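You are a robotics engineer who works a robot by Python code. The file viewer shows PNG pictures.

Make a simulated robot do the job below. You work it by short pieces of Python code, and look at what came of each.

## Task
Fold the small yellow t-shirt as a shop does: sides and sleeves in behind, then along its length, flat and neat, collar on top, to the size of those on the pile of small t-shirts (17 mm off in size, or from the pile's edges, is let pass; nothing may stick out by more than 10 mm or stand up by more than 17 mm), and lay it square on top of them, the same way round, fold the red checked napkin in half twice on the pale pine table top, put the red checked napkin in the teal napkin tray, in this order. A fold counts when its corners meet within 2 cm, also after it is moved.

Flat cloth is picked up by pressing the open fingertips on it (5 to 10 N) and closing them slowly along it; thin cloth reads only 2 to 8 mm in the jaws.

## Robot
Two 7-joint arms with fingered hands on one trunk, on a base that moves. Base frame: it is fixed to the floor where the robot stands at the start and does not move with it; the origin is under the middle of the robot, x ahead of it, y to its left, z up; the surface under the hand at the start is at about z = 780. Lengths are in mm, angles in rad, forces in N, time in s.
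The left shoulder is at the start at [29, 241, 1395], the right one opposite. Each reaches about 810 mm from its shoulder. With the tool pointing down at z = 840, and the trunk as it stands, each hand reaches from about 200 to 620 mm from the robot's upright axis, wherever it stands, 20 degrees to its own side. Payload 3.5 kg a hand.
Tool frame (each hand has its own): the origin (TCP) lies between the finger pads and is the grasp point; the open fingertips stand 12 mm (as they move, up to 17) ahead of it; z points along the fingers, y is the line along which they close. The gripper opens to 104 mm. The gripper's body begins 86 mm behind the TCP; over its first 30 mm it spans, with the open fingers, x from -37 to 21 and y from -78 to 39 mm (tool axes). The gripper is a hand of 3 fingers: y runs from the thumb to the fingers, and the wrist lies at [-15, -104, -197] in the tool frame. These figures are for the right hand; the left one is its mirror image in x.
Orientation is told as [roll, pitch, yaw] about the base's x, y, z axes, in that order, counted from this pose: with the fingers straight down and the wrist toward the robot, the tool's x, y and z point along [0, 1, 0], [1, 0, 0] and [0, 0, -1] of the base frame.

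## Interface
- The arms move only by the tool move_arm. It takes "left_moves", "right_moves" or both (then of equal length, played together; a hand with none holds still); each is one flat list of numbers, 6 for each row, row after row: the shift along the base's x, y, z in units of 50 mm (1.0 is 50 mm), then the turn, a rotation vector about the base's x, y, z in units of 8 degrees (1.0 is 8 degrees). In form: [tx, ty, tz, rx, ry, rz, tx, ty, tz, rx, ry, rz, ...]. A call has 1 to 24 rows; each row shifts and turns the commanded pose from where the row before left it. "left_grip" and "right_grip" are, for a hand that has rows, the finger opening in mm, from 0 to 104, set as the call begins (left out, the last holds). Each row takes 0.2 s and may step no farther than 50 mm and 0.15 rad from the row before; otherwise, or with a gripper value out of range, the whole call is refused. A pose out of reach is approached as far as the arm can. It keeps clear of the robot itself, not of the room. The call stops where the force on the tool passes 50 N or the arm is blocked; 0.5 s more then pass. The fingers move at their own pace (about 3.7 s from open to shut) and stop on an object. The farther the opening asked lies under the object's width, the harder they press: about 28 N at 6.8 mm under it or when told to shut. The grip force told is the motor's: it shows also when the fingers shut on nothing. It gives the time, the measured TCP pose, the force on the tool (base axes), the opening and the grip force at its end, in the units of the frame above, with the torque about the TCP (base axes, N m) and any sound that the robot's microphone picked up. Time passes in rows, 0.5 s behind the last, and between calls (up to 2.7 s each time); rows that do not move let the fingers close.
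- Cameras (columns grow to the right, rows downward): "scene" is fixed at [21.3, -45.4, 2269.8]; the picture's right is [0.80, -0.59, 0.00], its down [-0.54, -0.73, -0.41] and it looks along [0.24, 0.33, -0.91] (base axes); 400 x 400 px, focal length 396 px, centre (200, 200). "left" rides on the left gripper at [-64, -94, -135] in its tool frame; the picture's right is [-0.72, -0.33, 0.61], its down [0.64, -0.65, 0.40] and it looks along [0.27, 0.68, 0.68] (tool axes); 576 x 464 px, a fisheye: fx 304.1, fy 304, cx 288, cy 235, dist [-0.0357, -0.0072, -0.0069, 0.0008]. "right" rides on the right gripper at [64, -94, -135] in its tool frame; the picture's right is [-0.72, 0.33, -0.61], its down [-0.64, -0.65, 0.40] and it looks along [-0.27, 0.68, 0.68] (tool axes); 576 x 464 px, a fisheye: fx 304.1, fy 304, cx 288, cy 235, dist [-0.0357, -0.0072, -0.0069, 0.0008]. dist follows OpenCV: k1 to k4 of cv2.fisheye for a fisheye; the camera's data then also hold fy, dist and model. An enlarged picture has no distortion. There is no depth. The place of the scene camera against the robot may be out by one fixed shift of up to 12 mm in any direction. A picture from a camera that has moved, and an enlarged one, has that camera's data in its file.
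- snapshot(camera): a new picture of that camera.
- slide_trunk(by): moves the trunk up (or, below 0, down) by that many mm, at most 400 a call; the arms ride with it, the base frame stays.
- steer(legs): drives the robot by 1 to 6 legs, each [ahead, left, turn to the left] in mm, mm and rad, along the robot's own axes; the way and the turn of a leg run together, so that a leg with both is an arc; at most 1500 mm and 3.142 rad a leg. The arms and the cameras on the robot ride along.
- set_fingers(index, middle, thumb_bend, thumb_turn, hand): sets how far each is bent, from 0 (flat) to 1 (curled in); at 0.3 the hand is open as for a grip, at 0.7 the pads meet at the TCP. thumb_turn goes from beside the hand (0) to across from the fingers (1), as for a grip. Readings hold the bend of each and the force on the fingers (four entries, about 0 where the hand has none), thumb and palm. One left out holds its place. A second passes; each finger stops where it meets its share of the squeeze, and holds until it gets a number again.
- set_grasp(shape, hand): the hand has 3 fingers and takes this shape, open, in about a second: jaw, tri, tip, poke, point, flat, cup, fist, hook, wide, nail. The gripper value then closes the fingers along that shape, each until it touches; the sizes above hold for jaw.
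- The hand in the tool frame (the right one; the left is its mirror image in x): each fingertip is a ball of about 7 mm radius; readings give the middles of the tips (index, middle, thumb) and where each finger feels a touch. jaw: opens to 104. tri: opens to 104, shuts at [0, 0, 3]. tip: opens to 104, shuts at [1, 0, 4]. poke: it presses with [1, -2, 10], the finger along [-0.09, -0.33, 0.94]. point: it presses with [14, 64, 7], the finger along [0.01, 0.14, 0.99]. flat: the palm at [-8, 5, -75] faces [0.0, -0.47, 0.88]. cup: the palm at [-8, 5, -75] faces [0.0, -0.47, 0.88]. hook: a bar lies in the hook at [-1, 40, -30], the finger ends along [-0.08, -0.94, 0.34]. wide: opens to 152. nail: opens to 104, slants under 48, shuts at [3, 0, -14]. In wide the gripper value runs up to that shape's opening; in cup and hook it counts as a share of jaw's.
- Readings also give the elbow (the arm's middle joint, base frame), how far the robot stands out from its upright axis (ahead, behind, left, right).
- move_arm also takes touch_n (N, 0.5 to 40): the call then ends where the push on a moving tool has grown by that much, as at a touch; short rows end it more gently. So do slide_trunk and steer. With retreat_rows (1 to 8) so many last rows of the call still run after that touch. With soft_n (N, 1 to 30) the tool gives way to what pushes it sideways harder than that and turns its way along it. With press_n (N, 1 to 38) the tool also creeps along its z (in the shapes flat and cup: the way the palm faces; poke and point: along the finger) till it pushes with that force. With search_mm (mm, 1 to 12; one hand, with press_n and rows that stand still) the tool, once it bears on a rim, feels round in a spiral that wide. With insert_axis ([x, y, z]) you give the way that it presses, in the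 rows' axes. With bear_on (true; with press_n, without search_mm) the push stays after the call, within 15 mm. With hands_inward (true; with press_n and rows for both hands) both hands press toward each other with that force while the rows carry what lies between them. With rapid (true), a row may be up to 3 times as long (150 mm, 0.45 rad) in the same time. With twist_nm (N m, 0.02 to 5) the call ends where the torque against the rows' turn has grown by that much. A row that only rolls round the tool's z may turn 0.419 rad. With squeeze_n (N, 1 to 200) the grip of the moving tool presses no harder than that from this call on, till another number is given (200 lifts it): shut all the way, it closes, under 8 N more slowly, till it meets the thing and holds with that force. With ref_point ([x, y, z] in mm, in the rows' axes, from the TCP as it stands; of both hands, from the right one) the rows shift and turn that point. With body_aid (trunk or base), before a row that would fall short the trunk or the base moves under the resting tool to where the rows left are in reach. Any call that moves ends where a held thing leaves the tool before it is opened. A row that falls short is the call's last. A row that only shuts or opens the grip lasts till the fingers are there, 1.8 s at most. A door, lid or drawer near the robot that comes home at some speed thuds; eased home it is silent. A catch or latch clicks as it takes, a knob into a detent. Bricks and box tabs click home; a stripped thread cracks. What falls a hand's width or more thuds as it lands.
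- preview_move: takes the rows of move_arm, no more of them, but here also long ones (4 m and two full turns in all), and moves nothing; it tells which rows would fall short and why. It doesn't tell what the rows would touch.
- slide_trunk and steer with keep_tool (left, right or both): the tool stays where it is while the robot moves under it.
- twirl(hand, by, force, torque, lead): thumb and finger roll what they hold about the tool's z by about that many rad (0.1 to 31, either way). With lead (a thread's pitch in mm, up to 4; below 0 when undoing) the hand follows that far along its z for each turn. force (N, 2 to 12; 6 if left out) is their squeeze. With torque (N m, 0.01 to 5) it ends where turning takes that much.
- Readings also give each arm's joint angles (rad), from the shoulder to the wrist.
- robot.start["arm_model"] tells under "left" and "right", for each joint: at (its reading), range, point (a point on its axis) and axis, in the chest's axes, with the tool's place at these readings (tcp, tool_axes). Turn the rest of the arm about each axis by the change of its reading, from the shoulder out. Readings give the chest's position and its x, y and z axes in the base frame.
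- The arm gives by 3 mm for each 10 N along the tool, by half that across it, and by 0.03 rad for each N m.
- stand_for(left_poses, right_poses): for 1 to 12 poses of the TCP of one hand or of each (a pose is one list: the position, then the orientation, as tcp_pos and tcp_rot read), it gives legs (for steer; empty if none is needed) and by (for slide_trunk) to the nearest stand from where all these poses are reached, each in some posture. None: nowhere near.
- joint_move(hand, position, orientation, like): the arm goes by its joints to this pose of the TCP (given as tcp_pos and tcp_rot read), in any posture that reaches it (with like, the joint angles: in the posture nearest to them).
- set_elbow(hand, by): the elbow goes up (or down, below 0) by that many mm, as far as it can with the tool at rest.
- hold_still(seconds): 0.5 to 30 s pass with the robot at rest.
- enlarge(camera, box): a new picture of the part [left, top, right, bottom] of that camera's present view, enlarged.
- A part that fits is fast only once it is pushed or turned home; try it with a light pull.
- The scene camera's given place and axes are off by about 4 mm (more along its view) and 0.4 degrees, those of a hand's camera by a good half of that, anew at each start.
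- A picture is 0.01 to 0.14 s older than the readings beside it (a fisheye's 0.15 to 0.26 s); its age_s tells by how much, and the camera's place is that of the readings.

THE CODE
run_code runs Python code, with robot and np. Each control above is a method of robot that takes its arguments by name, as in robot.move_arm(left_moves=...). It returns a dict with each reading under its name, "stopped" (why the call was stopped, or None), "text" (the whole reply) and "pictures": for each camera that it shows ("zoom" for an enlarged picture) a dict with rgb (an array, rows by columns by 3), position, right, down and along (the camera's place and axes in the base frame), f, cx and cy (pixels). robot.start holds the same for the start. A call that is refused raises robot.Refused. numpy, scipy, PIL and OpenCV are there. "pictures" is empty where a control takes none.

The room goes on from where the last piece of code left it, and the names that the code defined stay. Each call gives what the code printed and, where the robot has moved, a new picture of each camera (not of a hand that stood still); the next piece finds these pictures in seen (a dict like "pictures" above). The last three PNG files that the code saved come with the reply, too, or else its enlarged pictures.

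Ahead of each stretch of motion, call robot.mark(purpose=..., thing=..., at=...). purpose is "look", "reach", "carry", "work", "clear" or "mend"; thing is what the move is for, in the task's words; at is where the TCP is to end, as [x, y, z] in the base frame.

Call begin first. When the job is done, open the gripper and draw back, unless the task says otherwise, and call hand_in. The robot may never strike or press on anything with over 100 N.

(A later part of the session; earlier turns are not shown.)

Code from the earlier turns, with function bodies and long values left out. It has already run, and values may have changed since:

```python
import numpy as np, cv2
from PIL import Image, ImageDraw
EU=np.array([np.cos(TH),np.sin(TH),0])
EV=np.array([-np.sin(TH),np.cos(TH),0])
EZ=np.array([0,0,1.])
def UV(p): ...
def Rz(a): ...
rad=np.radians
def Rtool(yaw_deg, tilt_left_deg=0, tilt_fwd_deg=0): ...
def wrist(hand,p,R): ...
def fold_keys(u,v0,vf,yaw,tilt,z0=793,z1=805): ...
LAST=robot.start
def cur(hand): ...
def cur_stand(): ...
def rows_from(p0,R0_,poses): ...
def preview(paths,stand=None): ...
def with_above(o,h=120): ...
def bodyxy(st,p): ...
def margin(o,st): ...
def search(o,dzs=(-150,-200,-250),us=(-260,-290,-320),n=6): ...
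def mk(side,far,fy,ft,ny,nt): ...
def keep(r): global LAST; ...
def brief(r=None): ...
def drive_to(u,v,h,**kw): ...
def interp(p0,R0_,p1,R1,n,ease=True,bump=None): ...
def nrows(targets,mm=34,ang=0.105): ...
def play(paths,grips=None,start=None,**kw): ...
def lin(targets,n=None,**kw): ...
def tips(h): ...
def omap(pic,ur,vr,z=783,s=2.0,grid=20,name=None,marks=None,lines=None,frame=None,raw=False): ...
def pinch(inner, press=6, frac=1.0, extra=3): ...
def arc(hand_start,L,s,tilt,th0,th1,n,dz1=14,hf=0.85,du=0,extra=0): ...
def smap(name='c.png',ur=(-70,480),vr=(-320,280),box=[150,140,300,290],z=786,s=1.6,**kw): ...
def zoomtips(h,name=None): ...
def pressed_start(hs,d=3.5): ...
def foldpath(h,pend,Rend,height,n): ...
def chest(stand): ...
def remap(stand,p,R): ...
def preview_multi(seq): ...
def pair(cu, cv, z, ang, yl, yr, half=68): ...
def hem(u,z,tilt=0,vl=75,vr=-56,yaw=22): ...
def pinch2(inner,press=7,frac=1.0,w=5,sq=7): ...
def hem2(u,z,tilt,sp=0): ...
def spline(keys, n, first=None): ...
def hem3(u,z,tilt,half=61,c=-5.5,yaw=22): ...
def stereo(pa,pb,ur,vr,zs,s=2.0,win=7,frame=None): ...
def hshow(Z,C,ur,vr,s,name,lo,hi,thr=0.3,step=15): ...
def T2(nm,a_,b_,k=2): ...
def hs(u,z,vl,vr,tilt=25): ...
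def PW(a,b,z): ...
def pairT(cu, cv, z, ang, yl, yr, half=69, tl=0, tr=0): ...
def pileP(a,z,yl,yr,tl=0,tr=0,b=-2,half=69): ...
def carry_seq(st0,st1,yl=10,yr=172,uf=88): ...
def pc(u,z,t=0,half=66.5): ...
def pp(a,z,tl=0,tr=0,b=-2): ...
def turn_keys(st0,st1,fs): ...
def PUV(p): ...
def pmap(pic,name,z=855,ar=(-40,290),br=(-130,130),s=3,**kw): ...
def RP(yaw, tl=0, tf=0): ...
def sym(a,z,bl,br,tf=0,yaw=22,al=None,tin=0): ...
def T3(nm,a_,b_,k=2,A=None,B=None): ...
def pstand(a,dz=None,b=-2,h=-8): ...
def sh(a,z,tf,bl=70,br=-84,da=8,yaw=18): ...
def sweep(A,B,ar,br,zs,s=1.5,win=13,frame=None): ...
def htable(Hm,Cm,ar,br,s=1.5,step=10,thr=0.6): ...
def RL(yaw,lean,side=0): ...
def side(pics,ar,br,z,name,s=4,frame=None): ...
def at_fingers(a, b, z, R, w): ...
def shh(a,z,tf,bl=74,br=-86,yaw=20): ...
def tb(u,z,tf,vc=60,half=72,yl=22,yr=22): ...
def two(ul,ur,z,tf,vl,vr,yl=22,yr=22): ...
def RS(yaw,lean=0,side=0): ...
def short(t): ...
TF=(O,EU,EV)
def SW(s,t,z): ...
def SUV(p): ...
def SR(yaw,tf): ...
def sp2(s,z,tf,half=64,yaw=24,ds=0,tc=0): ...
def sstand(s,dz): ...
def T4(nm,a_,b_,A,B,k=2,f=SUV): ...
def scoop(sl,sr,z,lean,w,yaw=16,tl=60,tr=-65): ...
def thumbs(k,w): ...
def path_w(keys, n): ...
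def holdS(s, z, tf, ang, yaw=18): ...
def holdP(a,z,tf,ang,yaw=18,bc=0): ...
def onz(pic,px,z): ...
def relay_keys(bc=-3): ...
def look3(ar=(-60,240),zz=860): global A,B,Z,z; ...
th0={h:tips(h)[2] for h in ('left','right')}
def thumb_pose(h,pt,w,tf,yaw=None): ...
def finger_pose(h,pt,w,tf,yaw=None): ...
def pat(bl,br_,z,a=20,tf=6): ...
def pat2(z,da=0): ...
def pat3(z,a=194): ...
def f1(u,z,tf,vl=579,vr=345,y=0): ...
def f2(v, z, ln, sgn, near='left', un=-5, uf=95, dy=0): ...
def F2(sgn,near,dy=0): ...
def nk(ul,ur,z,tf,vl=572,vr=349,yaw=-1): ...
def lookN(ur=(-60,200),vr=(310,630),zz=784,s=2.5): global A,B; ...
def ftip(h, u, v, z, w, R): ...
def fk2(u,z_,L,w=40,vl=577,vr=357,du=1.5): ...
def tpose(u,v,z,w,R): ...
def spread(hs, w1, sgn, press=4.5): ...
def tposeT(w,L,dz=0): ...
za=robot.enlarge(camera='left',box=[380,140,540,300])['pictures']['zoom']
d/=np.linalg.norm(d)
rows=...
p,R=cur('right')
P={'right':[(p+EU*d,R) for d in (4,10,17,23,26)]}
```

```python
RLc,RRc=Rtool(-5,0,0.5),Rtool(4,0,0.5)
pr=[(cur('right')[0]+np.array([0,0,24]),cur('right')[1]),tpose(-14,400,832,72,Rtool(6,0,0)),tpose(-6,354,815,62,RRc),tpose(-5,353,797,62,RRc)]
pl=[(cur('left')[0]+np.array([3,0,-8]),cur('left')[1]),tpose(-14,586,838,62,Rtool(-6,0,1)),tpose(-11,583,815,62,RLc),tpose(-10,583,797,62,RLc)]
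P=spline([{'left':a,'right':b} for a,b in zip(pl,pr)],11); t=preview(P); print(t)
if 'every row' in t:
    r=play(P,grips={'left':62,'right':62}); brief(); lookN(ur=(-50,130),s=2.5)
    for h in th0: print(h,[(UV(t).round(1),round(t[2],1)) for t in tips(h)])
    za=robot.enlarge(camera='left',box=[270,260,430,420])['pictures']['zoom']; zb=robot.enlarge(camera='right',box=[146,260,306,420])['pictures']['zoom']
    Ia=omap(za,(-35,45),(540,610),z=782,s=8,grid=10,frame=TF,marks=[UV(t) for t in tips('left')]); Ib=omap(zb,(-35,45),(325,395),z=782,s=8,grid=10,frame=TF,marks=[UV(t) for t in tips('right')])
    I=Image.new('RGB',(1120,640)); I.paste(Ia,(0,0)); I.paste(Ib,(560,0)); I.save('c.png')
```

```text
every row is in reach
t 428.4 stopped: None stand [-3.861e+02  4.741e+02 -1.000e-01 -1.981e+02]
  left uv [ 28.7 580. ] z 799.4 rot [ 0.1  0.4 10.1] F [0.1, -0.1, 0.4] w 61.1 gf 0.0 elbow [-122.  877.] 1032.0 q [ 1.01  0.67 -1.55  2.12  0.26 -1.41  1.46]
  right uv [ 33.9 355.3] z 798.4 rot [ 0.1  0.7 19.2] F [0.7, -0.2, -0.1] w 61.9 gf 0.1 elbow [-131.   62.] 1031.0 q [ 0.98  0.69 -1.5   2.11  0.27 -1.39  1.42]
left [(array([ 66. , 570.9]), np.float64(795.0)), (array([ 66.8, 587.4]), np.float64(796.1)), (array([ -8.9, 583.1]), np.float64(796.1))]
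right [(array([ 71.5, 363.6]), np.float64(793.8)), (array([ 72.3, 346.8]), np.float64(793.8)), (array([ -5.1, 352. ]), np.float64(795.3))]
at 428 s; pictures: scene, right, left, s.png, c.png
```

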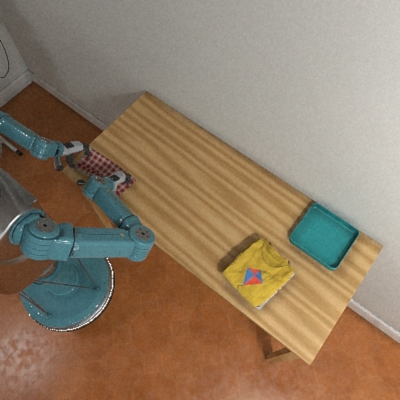

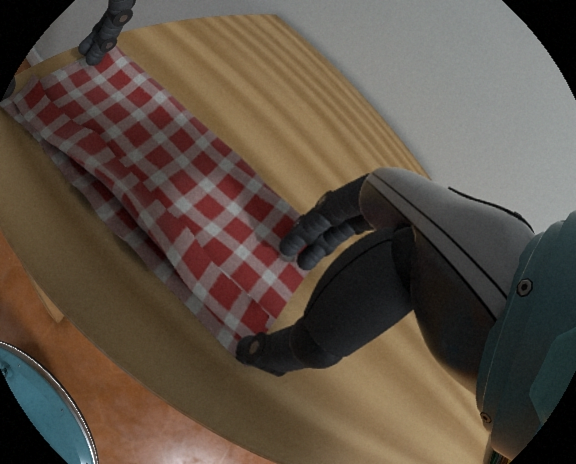

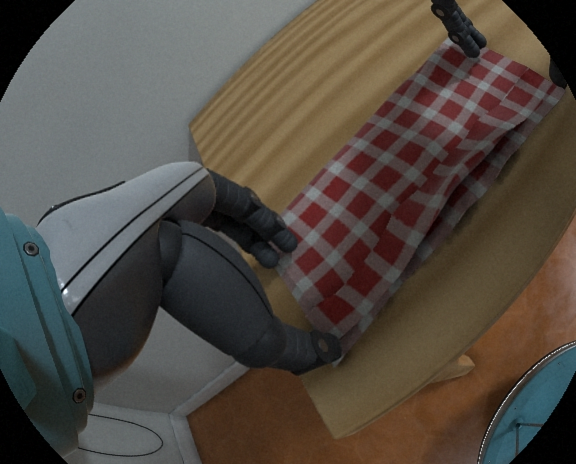

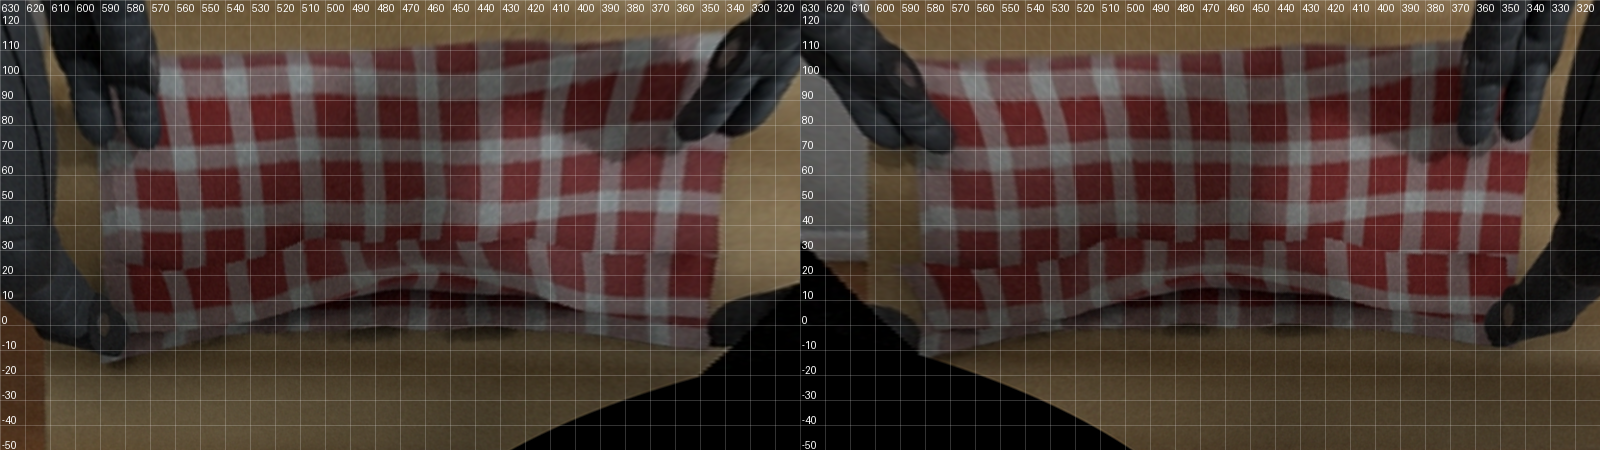

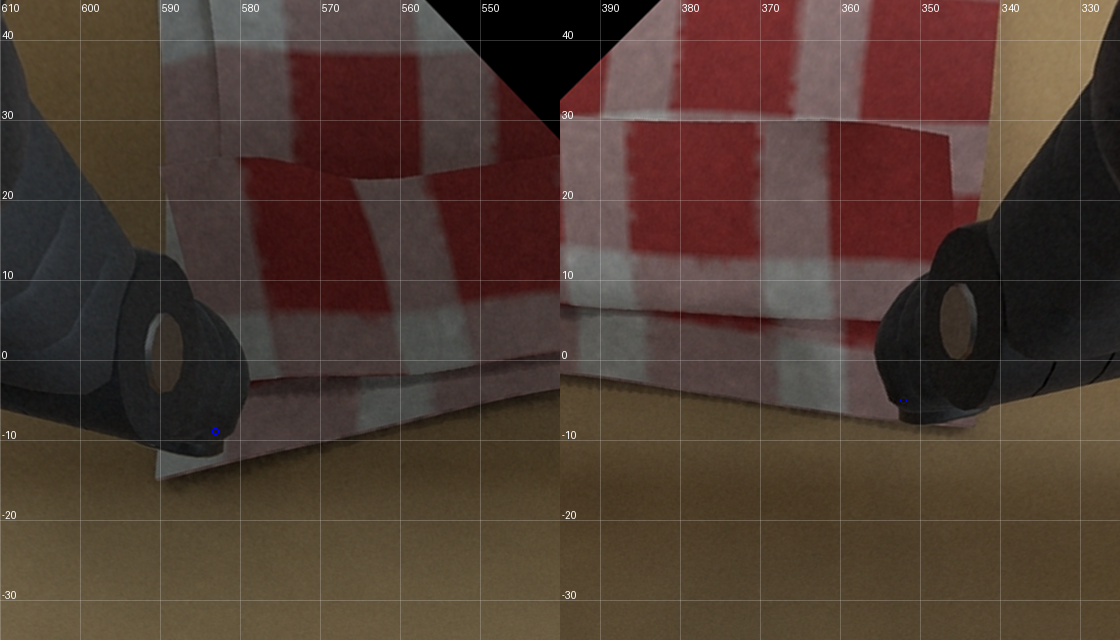

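```python
M0={h:np.array(LAST[h+'_moment']) for h in th0}; F0={h:np.array(LAST[h+'_contact_force']) for h in th0}
def share(h):
    dM=np.array(LAST[h+'_moment'])-M0[h]; dF=np.array(LAST[h+'_contact_force'])-F0[h]; p,R=cur(h); x=np.cross(EZ,R[:,1]); x/=np.linalg.norm(x)
    T=tips(h); L=np.linalg.norm((T[0]+T[1])/2-T[2])/2000; m=dM@x+0.011*(dF@R[:,1])
    return 'Fz %.1f thumb %.1f fingers %.1f'%(dF[2],(dF[2]+m/L)/2,(dF[2]-m/L)/2)
RLc,RRc=Rtool(-11,0,0.3),Rtool(3,0,-0.4)
P=lin({'left':tpose(-11,585.5,791,62,RLc),'right':tpose(-3.2,354,792,62,RRc)},n=3)
r=play(P)
r=keep(robot.move_arm(left_moves=[0]*30,right_moves=[0]*30,press_n=6)); brief()
for h in th0: print(h,[(UV(t).round(1),round(t[2],1)) for t in tips(h)],share(h),LAST.get(h+'_touch'))
```

```text
t 430.9 stopped: None stand [-3.861e+02  4.741e+02 -1.000e-01 -1.981e+02]
  left uv [ 27.3 578. ] z 792.4 rot [-0.1 -0.4  4.1] F [-0.4, 0.2, 6.2] w 61.0 gf 0.1 elbow [-127.  884.] 1034.0 q [ 1.01  0.7  -1.57  2.11  0.24 -1.31  1.38]
  right uv [ 35.6 356.9] z 792.4 rot [-0.1 -0.8 18. ] F [0.3, -1.4, 6.2] w 61.9 gf 0.1 elbow [-133.   67.] 1024.0 q [ 0.96  0.67 -1.51  2.09  0.21 -1.4   1.45]
left [(array([ 63.6, 565.1]), np.float64(788.6)), (array([ 66.1, 581.4]), np.float64(789.5)), (array([-11.2, 585.5]), np.float64(789.7))] Fz 5.8 thumb -0.6 fingers 6.4 None
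right [(array([ 73.4, 364.5]), np.float64(788.7)), (array([ 73.9, 347.6]), np.float64(788.9)), (array([ -3.4, 354.5]), np.float64(788.3))] Fz 6.3 thumb 2.8 fingers 3.5 None
at 431 s; pictures: scene, right, left
```

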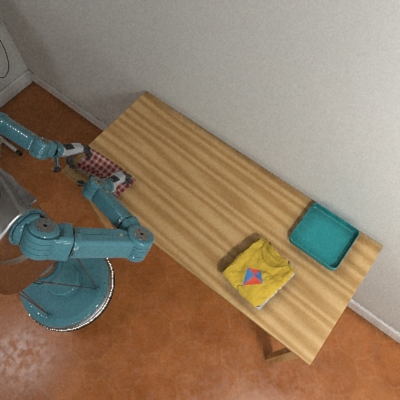

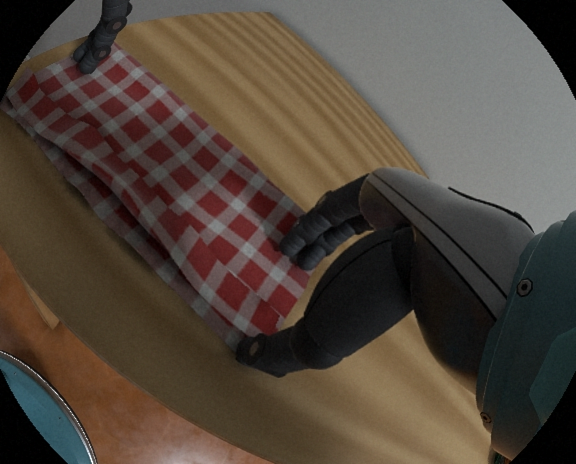

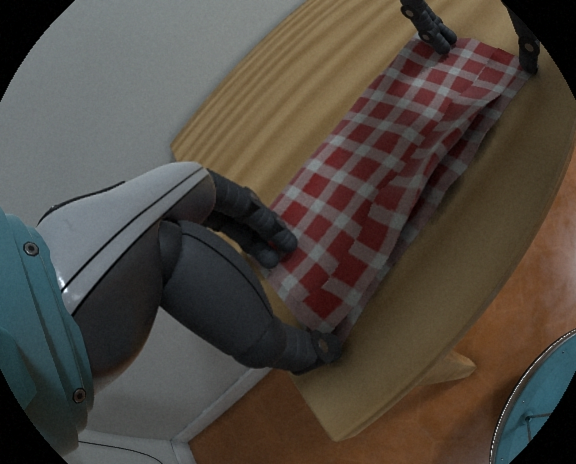

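```python
def tip_rows(h,deg,n=4):
    p,R=cur(h); x=np.cross(EZ,R[:,1]); x/=np.linalg.norm(x)
    return [0,0,0]+[float(c) for c in x*deg/8]+[0]*6*(n-1)
r=keep(robot.move_arm(left_moves=tip_rows('left',-1.1),right_moves=tip_rows('right',-0.15),press_n=6.5)); brief()
for h in th0: print(h,[(UV(t).round(1),round(t[2],1)) for t in tips(h)],share(h),LAST.get(h+'_touch'))
```

```text
t 431.8 stopped: None stand [-3.861e+02  4.741e+02 -1.000e-01 -1.980e+02]
  left uv [ 26.8 578. ] z 792.7 rot [ 0.  -1.3  4.3] F [-0.4, 1.4, 7.2] w 61.0 gf 0.1 elbow [-128.  884.] 1033.0 q [ 1.    0.7  -1.57  2.12  0.21 -1.31  1.4 ]
  right uv [ 35.7 357. ] z 792.6 rot [-0.1 -1.  18. ] F [0.5, -1.5, 6.5] w 61.0 gf 0.0 elbow [-133.   67.] 1024.0 q [ 0.96  0.67 -1.51  2.09  0.2  -1.4   1.45]
left [(array([ 63.1, 565.1]), np.float64(789.5)), (array([ 66.2, 581.4]), np.float64(789.4)), (array([-11.7, 585.3]), np.float64(789.4))] Fz 6.8 thumb 0.4 fingers 6.4 None
right [(array([ 73.6, 364.5]), np.float64(789.0)), (array([ 74. , 347.6]), np.float64(789.2)), (array([ -3.2, 354.5]), np.float64(788.3))] Fz 6.6 thumb 1.7 fingers 4.9 None
at 432 s; pictures: scene
```

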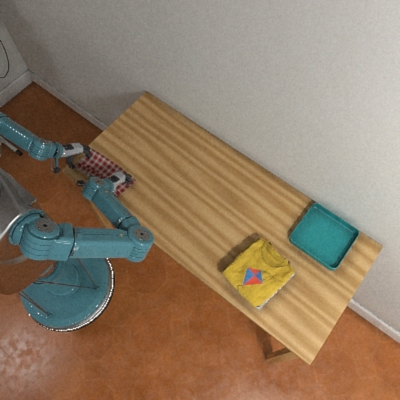

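```python
r=keep(robot.move_arm(left_moves=tip_rows('left',-1.1),right_moves=tip_rows('right',-0.45),press_n=6.5)); brief()
for h in th0: print(h,[(UV(t).round(1),round(t[2],1)) for t in tips(h)],share(h),LAST.get(h+'_touch'),LAST[h+'_moment'],M0[h])
```

```text
t 433.1 stopped: None stand [-3.862e+02  4.741e+02 -1.000e-01 -1.980e+02]
  left uv [ 25.3 577.4] z 792.9 rot [-0.1 -1.6  4.2] F [-1.9, 0.3, 6.5] w 51.8 gf 4.4 elbow [-130.  885.] 1032.0 q [ 1.    0.7  -1.57  2.12  0.2  -1.31  1.4 ]
  right uv [ 34.9 357. ] z 792.9 rot [ 0. -1. 18.] F [0.5, -0.4, 6.7] w 62.6 gf 0.1 elbow [-134.   66.] 1024.0 q [ 0.96  0.68 -1.51  2.1   0.21 -1.4   1.45]
left [(array([ 54. , 565.8]), np.float64(790.5)), (array([ 62.7, 581.6]), np.float64(791.0)), (array([ -5.8, 583.9]), np.float64(789.7))] Fz 6.1 thumb 5.7 fingers 0.4 [None, None, [-2.1, -35.3, 12.0]] [-0.05, 0.23, -0.05] [0.01 0.04 0.01]
right [(array([ 72.7, 364.5]), np.float64(789.3)), (array([ 74.5, 348.6]), np.float64(789.4)), (array([ -3.2, 354.9]), np.float64(789.2))] Fz 6.8 thumb 5.3 fingers 1.5 None [-0.03, 0.27, 0.03] [0.02 0.13 0.04]
at 433 s; pictures: scene, left
```

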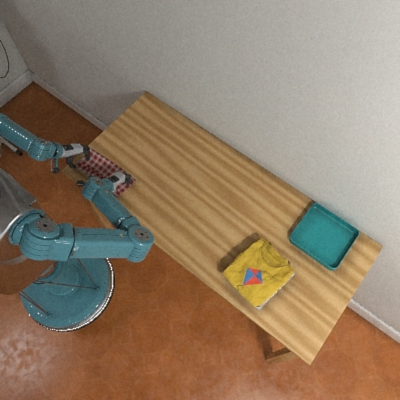

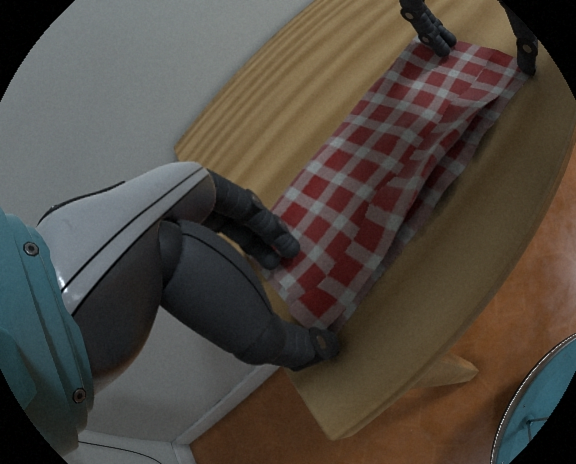

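```python
def thumbs2(name='c.png'):
    global za,zb
    za=robot.enlarge(camera='left',box=[280,290,380,390])['pictures']['zoom']; zb=robot.enlarge(camera='right',box=[196,290,296,390])['pictures']['zoom']
    Image.fromarray(np.hstack([za['rgb'],zb['rgb']])).resize((1600,800),Image.LANCZOS).save(name)
thumbs2(); lookN(ur=(-50,130),s=2.5)
```

```text
at 433 s; pictures: c.png, s.png
```

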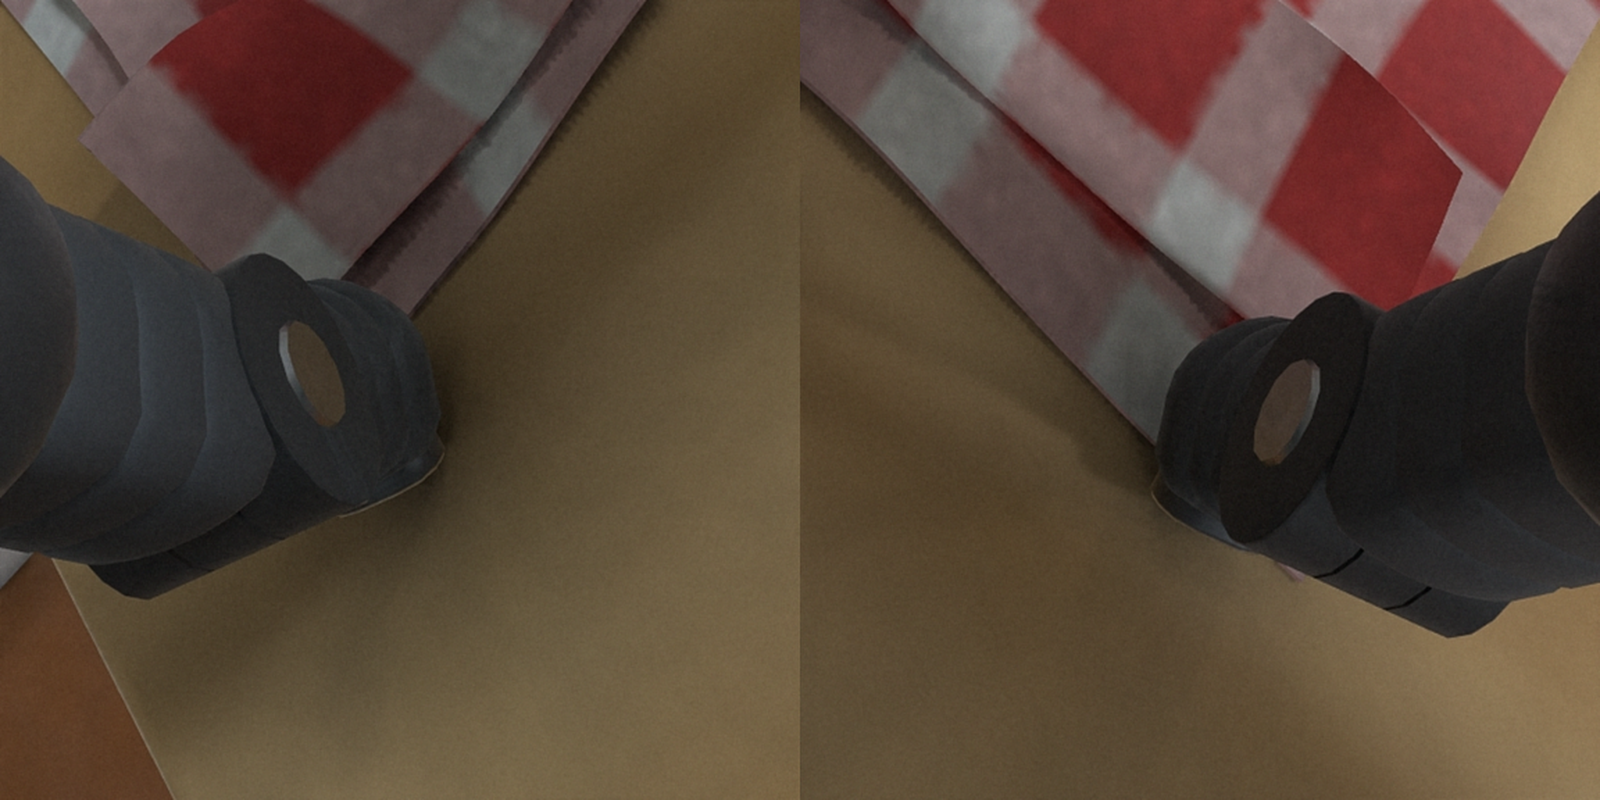

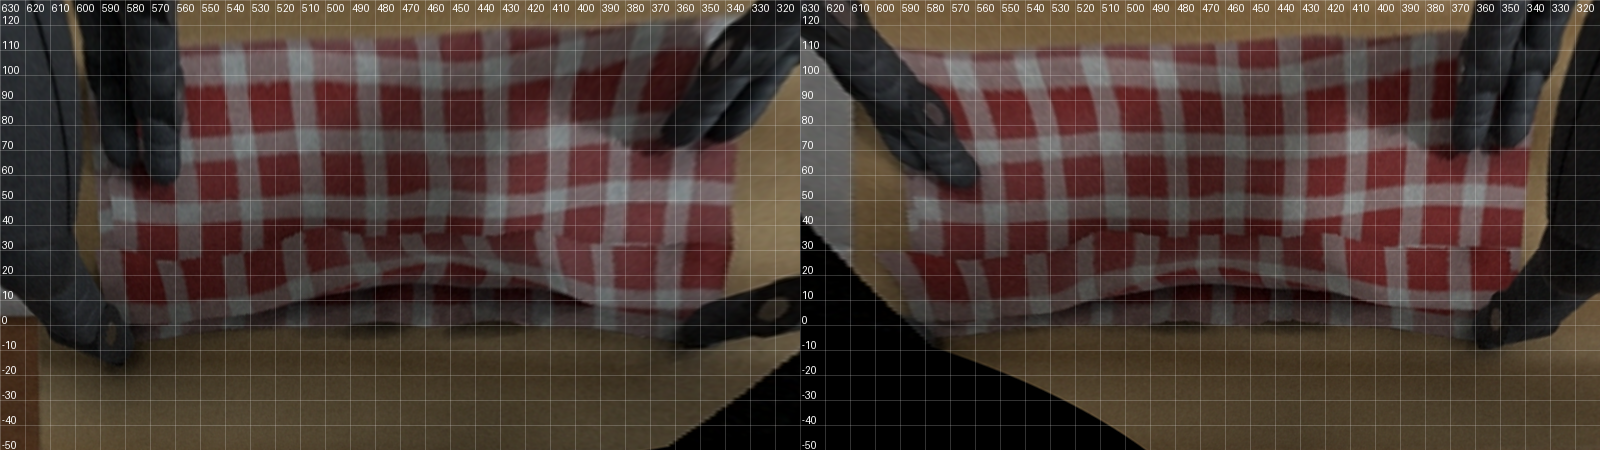

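```python
RLc=Rtool(-11,0,-1.3)
P={'left':[tpose(-9.5,585.5,793.5,61,RLc),tpose(-8,585.5,795,61,RLc),tpose(-5,585.5,794,61,RLc)]}
r=play(P); print([(UV(t).round(1),round(t[2],1)) for t in tips('left')],LAST['left_gripper_width'])
za=robot.enlarge(camera='left',box=[270,260,430,420])['pictures']['zoom']
omap(za,(-35,45),(540,610),z=782,s=10,grid=10,frame=TF,marks=[UV(t) for t in tips('left')],name='c.png')
```

```text
STOPPED stopped in row 3 (left hand): the held thing left the tool; the commanded pose is now the measured one
[(array([ 69.8, 566.2]), np.float64(791.4)), (array([ 72.7, 582.4]), np.float64(791.8)), (array([ -4.8, 587.6]), np.float64(790.4))] 61.9
at 435 s; pictures: scene, right, left, c.png
```

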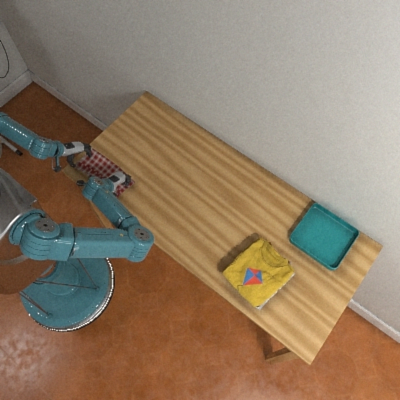

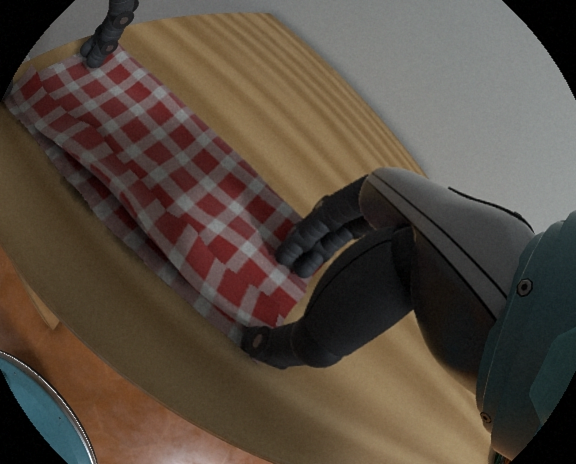

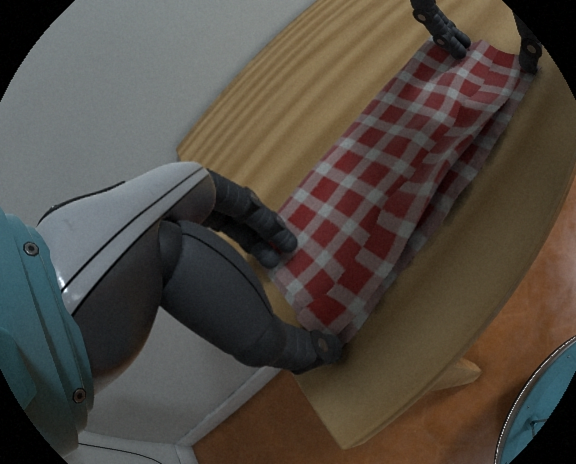

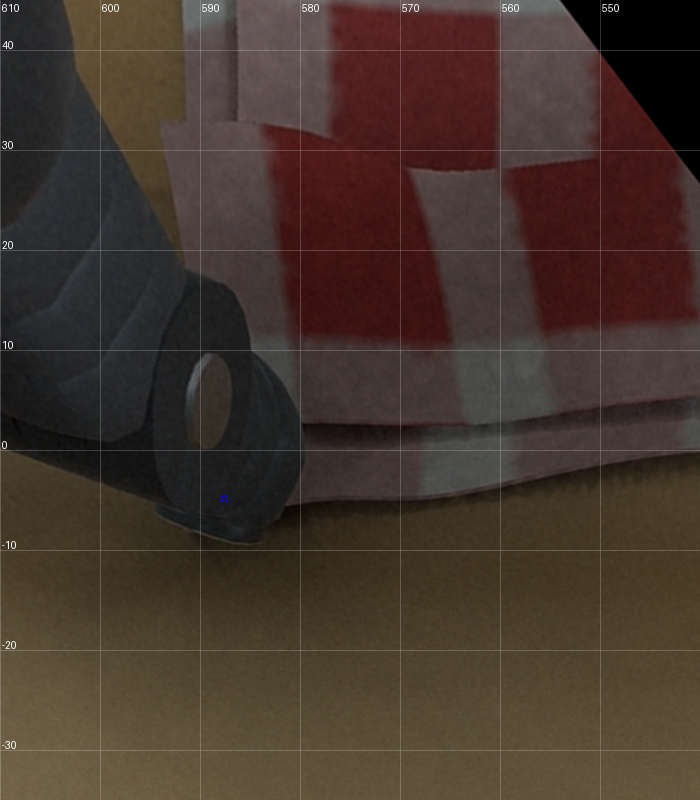

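```python
brief()
for h in th0: print(h,[(UV(t).round(1),round(t[2],1)) for t in tips(h)],share(h),LAST.get(h+'_touch'),LAST[h+'_moment'],LAST[h+'_bend'])
thumbs2(); lookN(ur=(-50,130),s=2.5)
```

```text
t 434.7 stopped: stopped in row 3 (left hand): the held thing left the tool; the commanded pose is now the measured one stand [-3.861e+02  4.741e+02 -1.000e-01 -1.982e+02]
  left uv [ 33.7 579.2] z 794.8 rot [ 0.2 -1.8  4.1] F [-0.2, 0.1, -0.2] w 61.9 gf 0.1 elbow [-128.  885.] 1034.0 q [ 1.    0.7  -1.56  2.11  0.21 -1.3   1.38]
  right uv [ 35.9 357.2] z 792.8 rot [ 0.  -0.8 18. ] F [0.7, -0.2, -0.3] w 48.8 gf 1.7 elbow [-133.   67.] 1024.0 q [ 0.96  0.68 -1.51  2.1   0.21 -1.4   1.45]
left [(array([ 69.8, 566.2]), np.float64(791.4)), (array([ 72.7, 582.4]), np.float64(791.8)), (array([ -4.8, 587.6]), np.float64(790.4))] Fz -0.6 thumb -1.5 fingers 0.9 None [-0.01, -0.05, -0.04] [0.46, 0.47, 0.47, 1.0]
right [(array([ 65.2, 363.8]), np.float64(789.8)), (array([ 68. , 347.3]), np.float64(788.5)), (array([  3.8, 356.1]), np.float64(790.3))] Fz -0.2 thumb -1.5 fingers 1.3 None [0.02, 0.04, 0.03] [0.53, 0.51, 0.5, 1.0]
at 435 s; pictures: c.png, s.png
```

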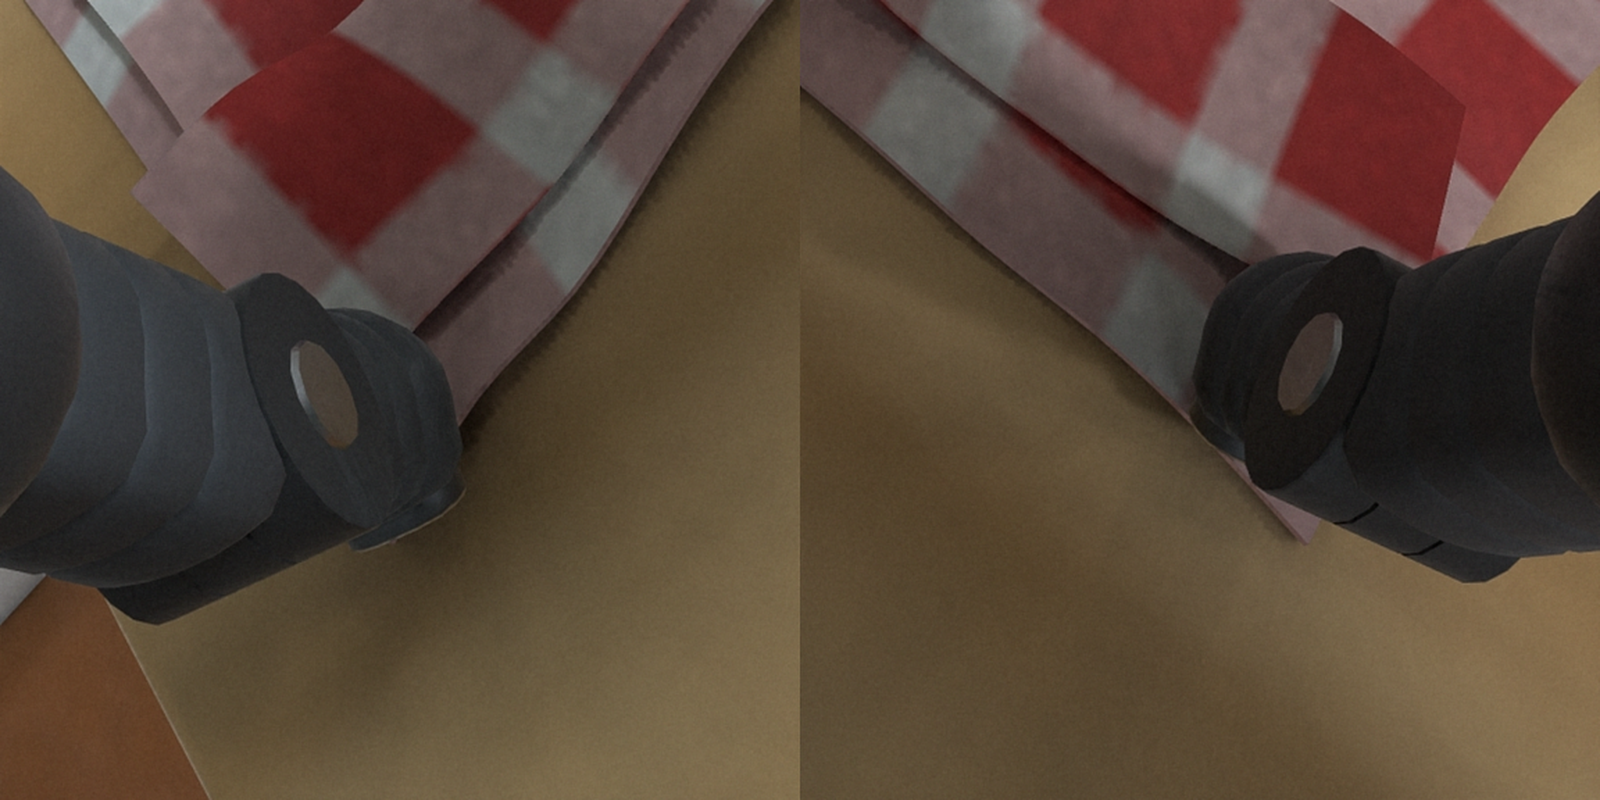

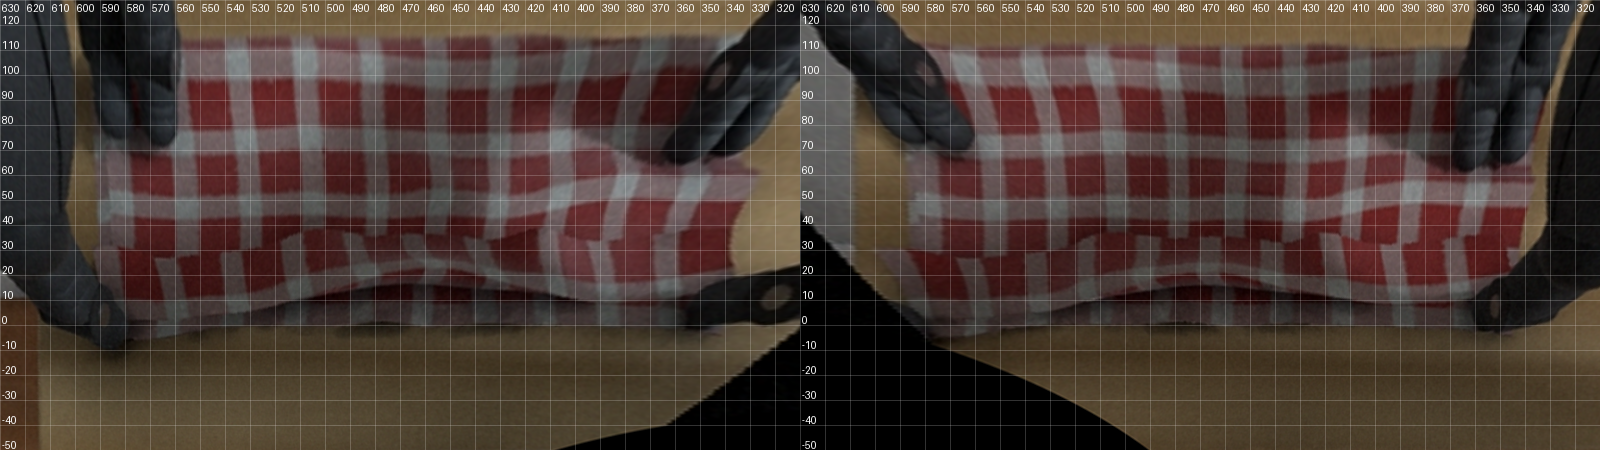

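```python
p,R=cur('left')
r=play({'left':[(p+EU*1+EZ*1.5-EV*0.5,R),(p+EU*3.8+EZ*1.2-EV*1.5,Rtool(-11,0,-1.3)),(p+EU*3.8-EZ*1.5-EV*1.5,Rtool(-11,0,-1.3))]})
def spread2(ws,sgn,press=4.5,rot=0,pre=2):
    kw={}; n=int(np.ceil(max(ws[h]-LAST[h+'_gripper_width'] for h in ws)/5.6))+1
    for h in ws:
        p,R=cur(h); T=tips(h); piv=T[2] if sgn>0 else (T[0]+T[1])/2
        d=R[:,1].copy(); d[2]=0; d/=np.linalg.norm(d); tot=(ws[h]-LAST[h+'_gripper_width'])/2; ps=[]
        for i in range(1,n+1):
            s_=min(2.8*i,tot); Q=Rz(rad(rot)*i/n); ps.append((piv+Q@(p+sgn*d*s_-piv),Q@R))
        kw[h+'_moves']=rows_from(p,R,ps); kw[h+'_grip']=ws[h]
    return keep(robot.move_arm(press_n=press,**kw))
r=keep(robot.move_arm(left_moves=[0]*12,right_moves=[0]*12,press_n=4))
for h in th0: print(h,[(UV(t).round(1),round(t[2],1)) for t in tips(h)],share(h),LAST.get(h+'_touch'),LAST[h+'_gripper_width'])
r=spread2({'left':84,'right':84},+1,press=4.5,rot=3); brief()
for h in th0: print(h,[(UV(t).round(1),round(t[2],1)) for t in tips(h)],share(h),LAST.get(h+'_touch'))
thumbs2(); lookN(ur=(-50,140),s=2.5)
```

```text
left [(array([ 73.7, 564.8]), np.float64(789.0)), (array([ 76.6, 581. ]), np.float64(789.6)), (array([ -0.9, 586.1]), np.float64(788.7))] Fz 3.1 thumb 2.4 fingers 0.7 None 61.9
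right [(array([ 63.6, 364.6]), np.float64(789.1)), (array([ 65.9, 347.9]), np.float64(789.8)), (array([  3.6, 356.1]), np.float64(790.2))] Fz 5.8 thumb 3.4 fingers 2.4 None 46.9
t 438.7 stopped: None stand [-3.861e+02  4.741e+02 -1.000e-01 -1.982e+02]
  left uv [ 49.5 577.7] z 792.3 rot [ 0.1 -1.2  7.1] F [-1.0, -0.1, 3.9] w 75.8 gf 2.2 elbow [-122.  876.] 1031.0 q [ 1.01  0.66 -1.53  2.05  0.24 -1.31  1.39]
  right uv [ 54.7 360.6] z 792.8 rot [ 0.  -1.  20.9] F [1.1, -0.3, 3.6] w 76.7 gf 1.4 elbow [-127.   69.] 1028.0 q [ 0.99  0.66 -1.5   2.03  0.25 -1.32  1.38]
left [(array([ 92. , 565.6]), np.float64(789.6)), (array([ 95.6, 582.2]), np.float64(788.6)), (array([  5.1, 583.6]), np.float64(788.7))] Fz 3.5 thumb 1.3 fingers 2.2 [None, None, [-4.1, -51.4, 11.1]]
right [(array([ 98.5, 370.5]), np.float64(789.6)), (array([100.7, 354.3]), np.float64(789.0)), (array([ 10.5, 356.5]), np.float64(787.6))] Fz 3.7 thumb 2.3 fingers 1.4 None
at 439 s; pictures: scene, right, left, c.png, s.png
```

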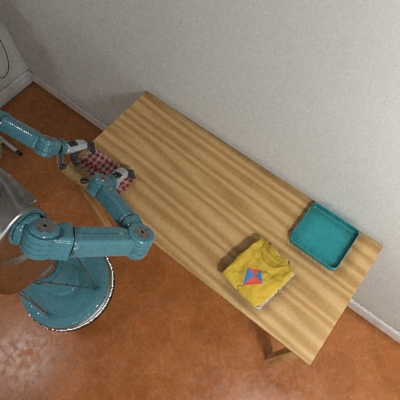

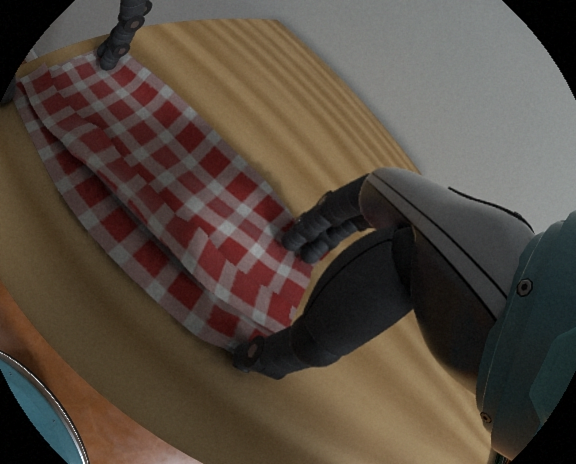

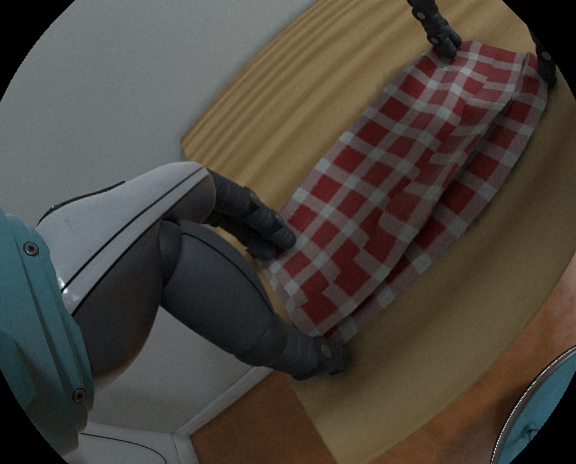

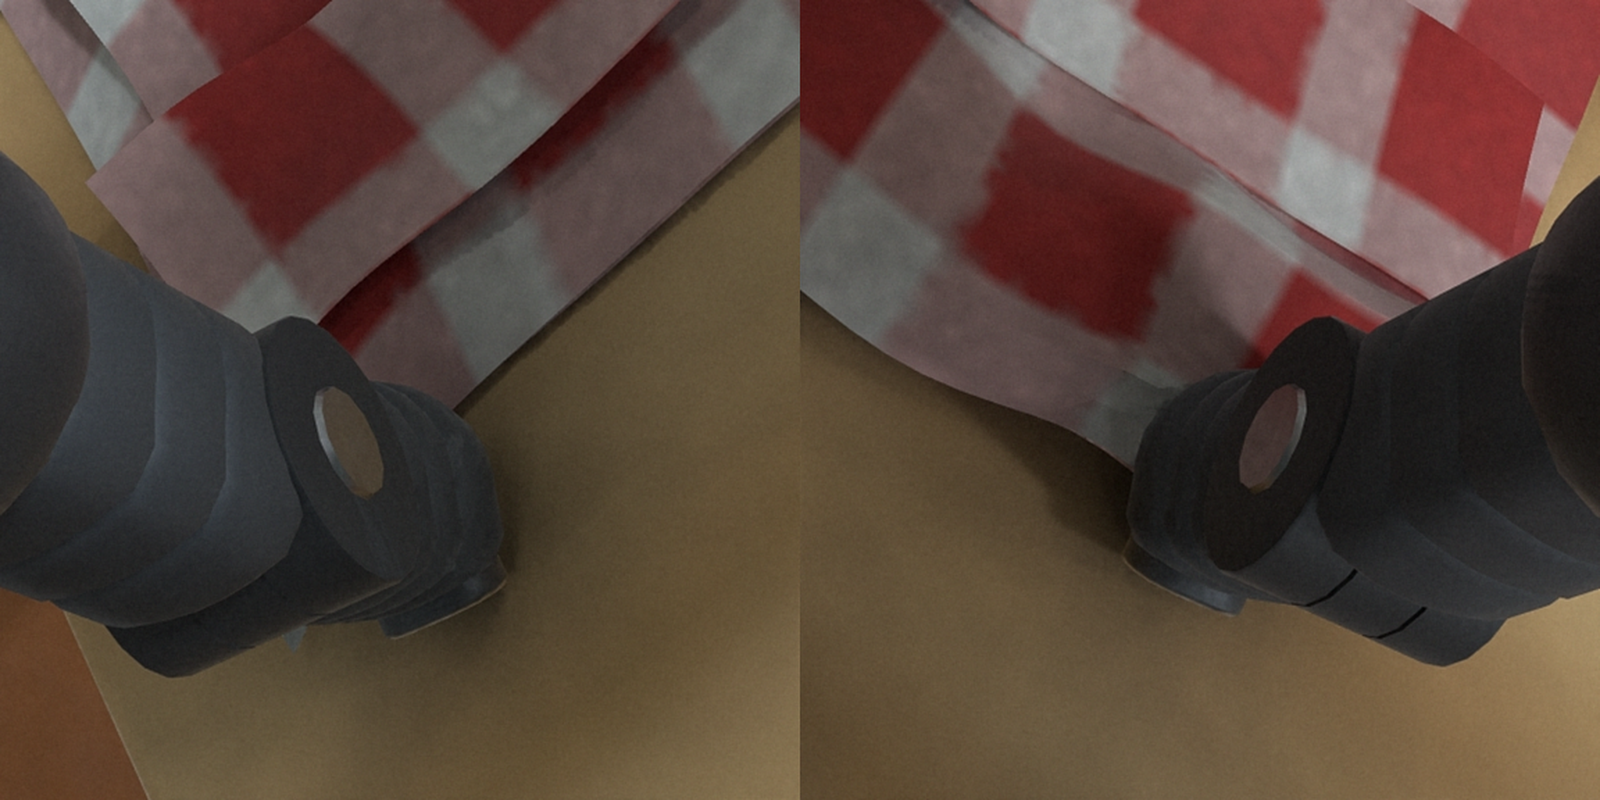

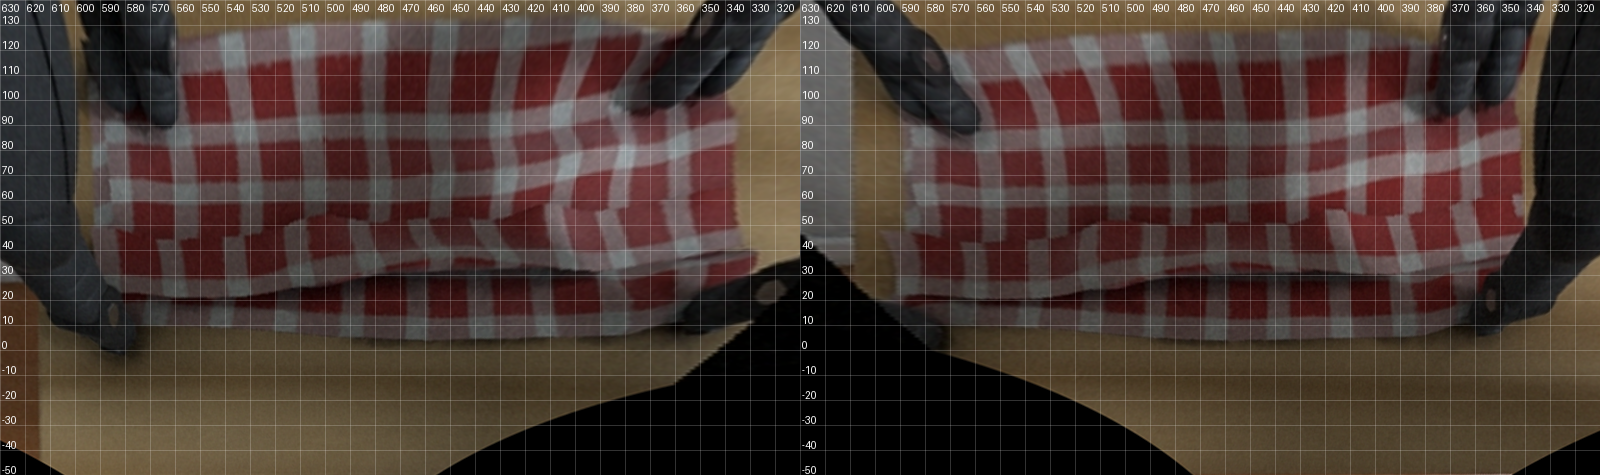

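```python
RLc=Rtool(-8,0,-1.2)
pl=[(cur('left')[0]+EZ*13,cur('left')[1]),tpose(12,584,804,64,RLc),tpose(16,583,803,58,RLc),tpose(16,583,797,58,RLc)]
p,R=cur('right')
pr=[(p+EZ*13,R),(p+EZ*26+EU*1,Rtool(4,0,0)),(p+EZ*34+EU*2,Rtool(2,0,0)),(p+EZ*36+EU*2,Rtool(1,0,0))]
P=spline([{'left':a,'right':b} for a,b in zip(pl,pr)],9)
r=play({h:x[:2] for h,x in P.items()},squeeze_n=40) if False else None
r=play({h:[(cur(h)[0]+EZ*d,cur(h)[1]) for d in (6,13)] for h in th0},squeeze_n=40)
P=spline([{'left':a,'right':b} for a,b in zip(pl[1:],pr[1:])],6)
r=play(P,grips={'left':58,'right':30}); brief()
print([(UV(t).round(1),round(t[2],1)) for t in tips('left')])
za=robot.enlarge(camera='left',box=[270,230,450,410])['pictures']['zoom']
omap(za,(-15,75),(540,610),z=782,s=9,grid=10,frame=TF,marks=[UV(t) for t in tips('left')],name='c.png'); lookN(ur=(-30,150),s=2.5)
```

```text
t 441.3 stopped: None stand [-3.861e+02  4.741e+02 -1.000e-01 -1.981e+02]
  left uv [ 52.5 577.3] z 801.1 rot [ 0.2 -1.3  7.1] F [0.0, 0.0, 0.1] w 57.7 gf 0.1 elbow [-120.  876.] 1033.0 q [ 1.02  0.66 -1.52  2.06  0.26 -1.33  1.38]
  right uv [ 56.7 360.6] z 828.3 rot [ 0.   0.1 16.2] F [0.0, -0.6, -0.5] w 28.7 gf 0.1 elbow [-118.   73.] 1036.0 q [ 1.03  0.65 -1.43  2.1   0.34 -1.48  1.4 ]
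[(array([ 87.6, 566.1]), np.float64(797.6)), (array([ 90.1, 583.6]), np.float64(798.2)), (array([ 16.5, 582.4]), np.float64(797.8))]
at 441 s; pictures: scene, right, left, c.png, s.png
```

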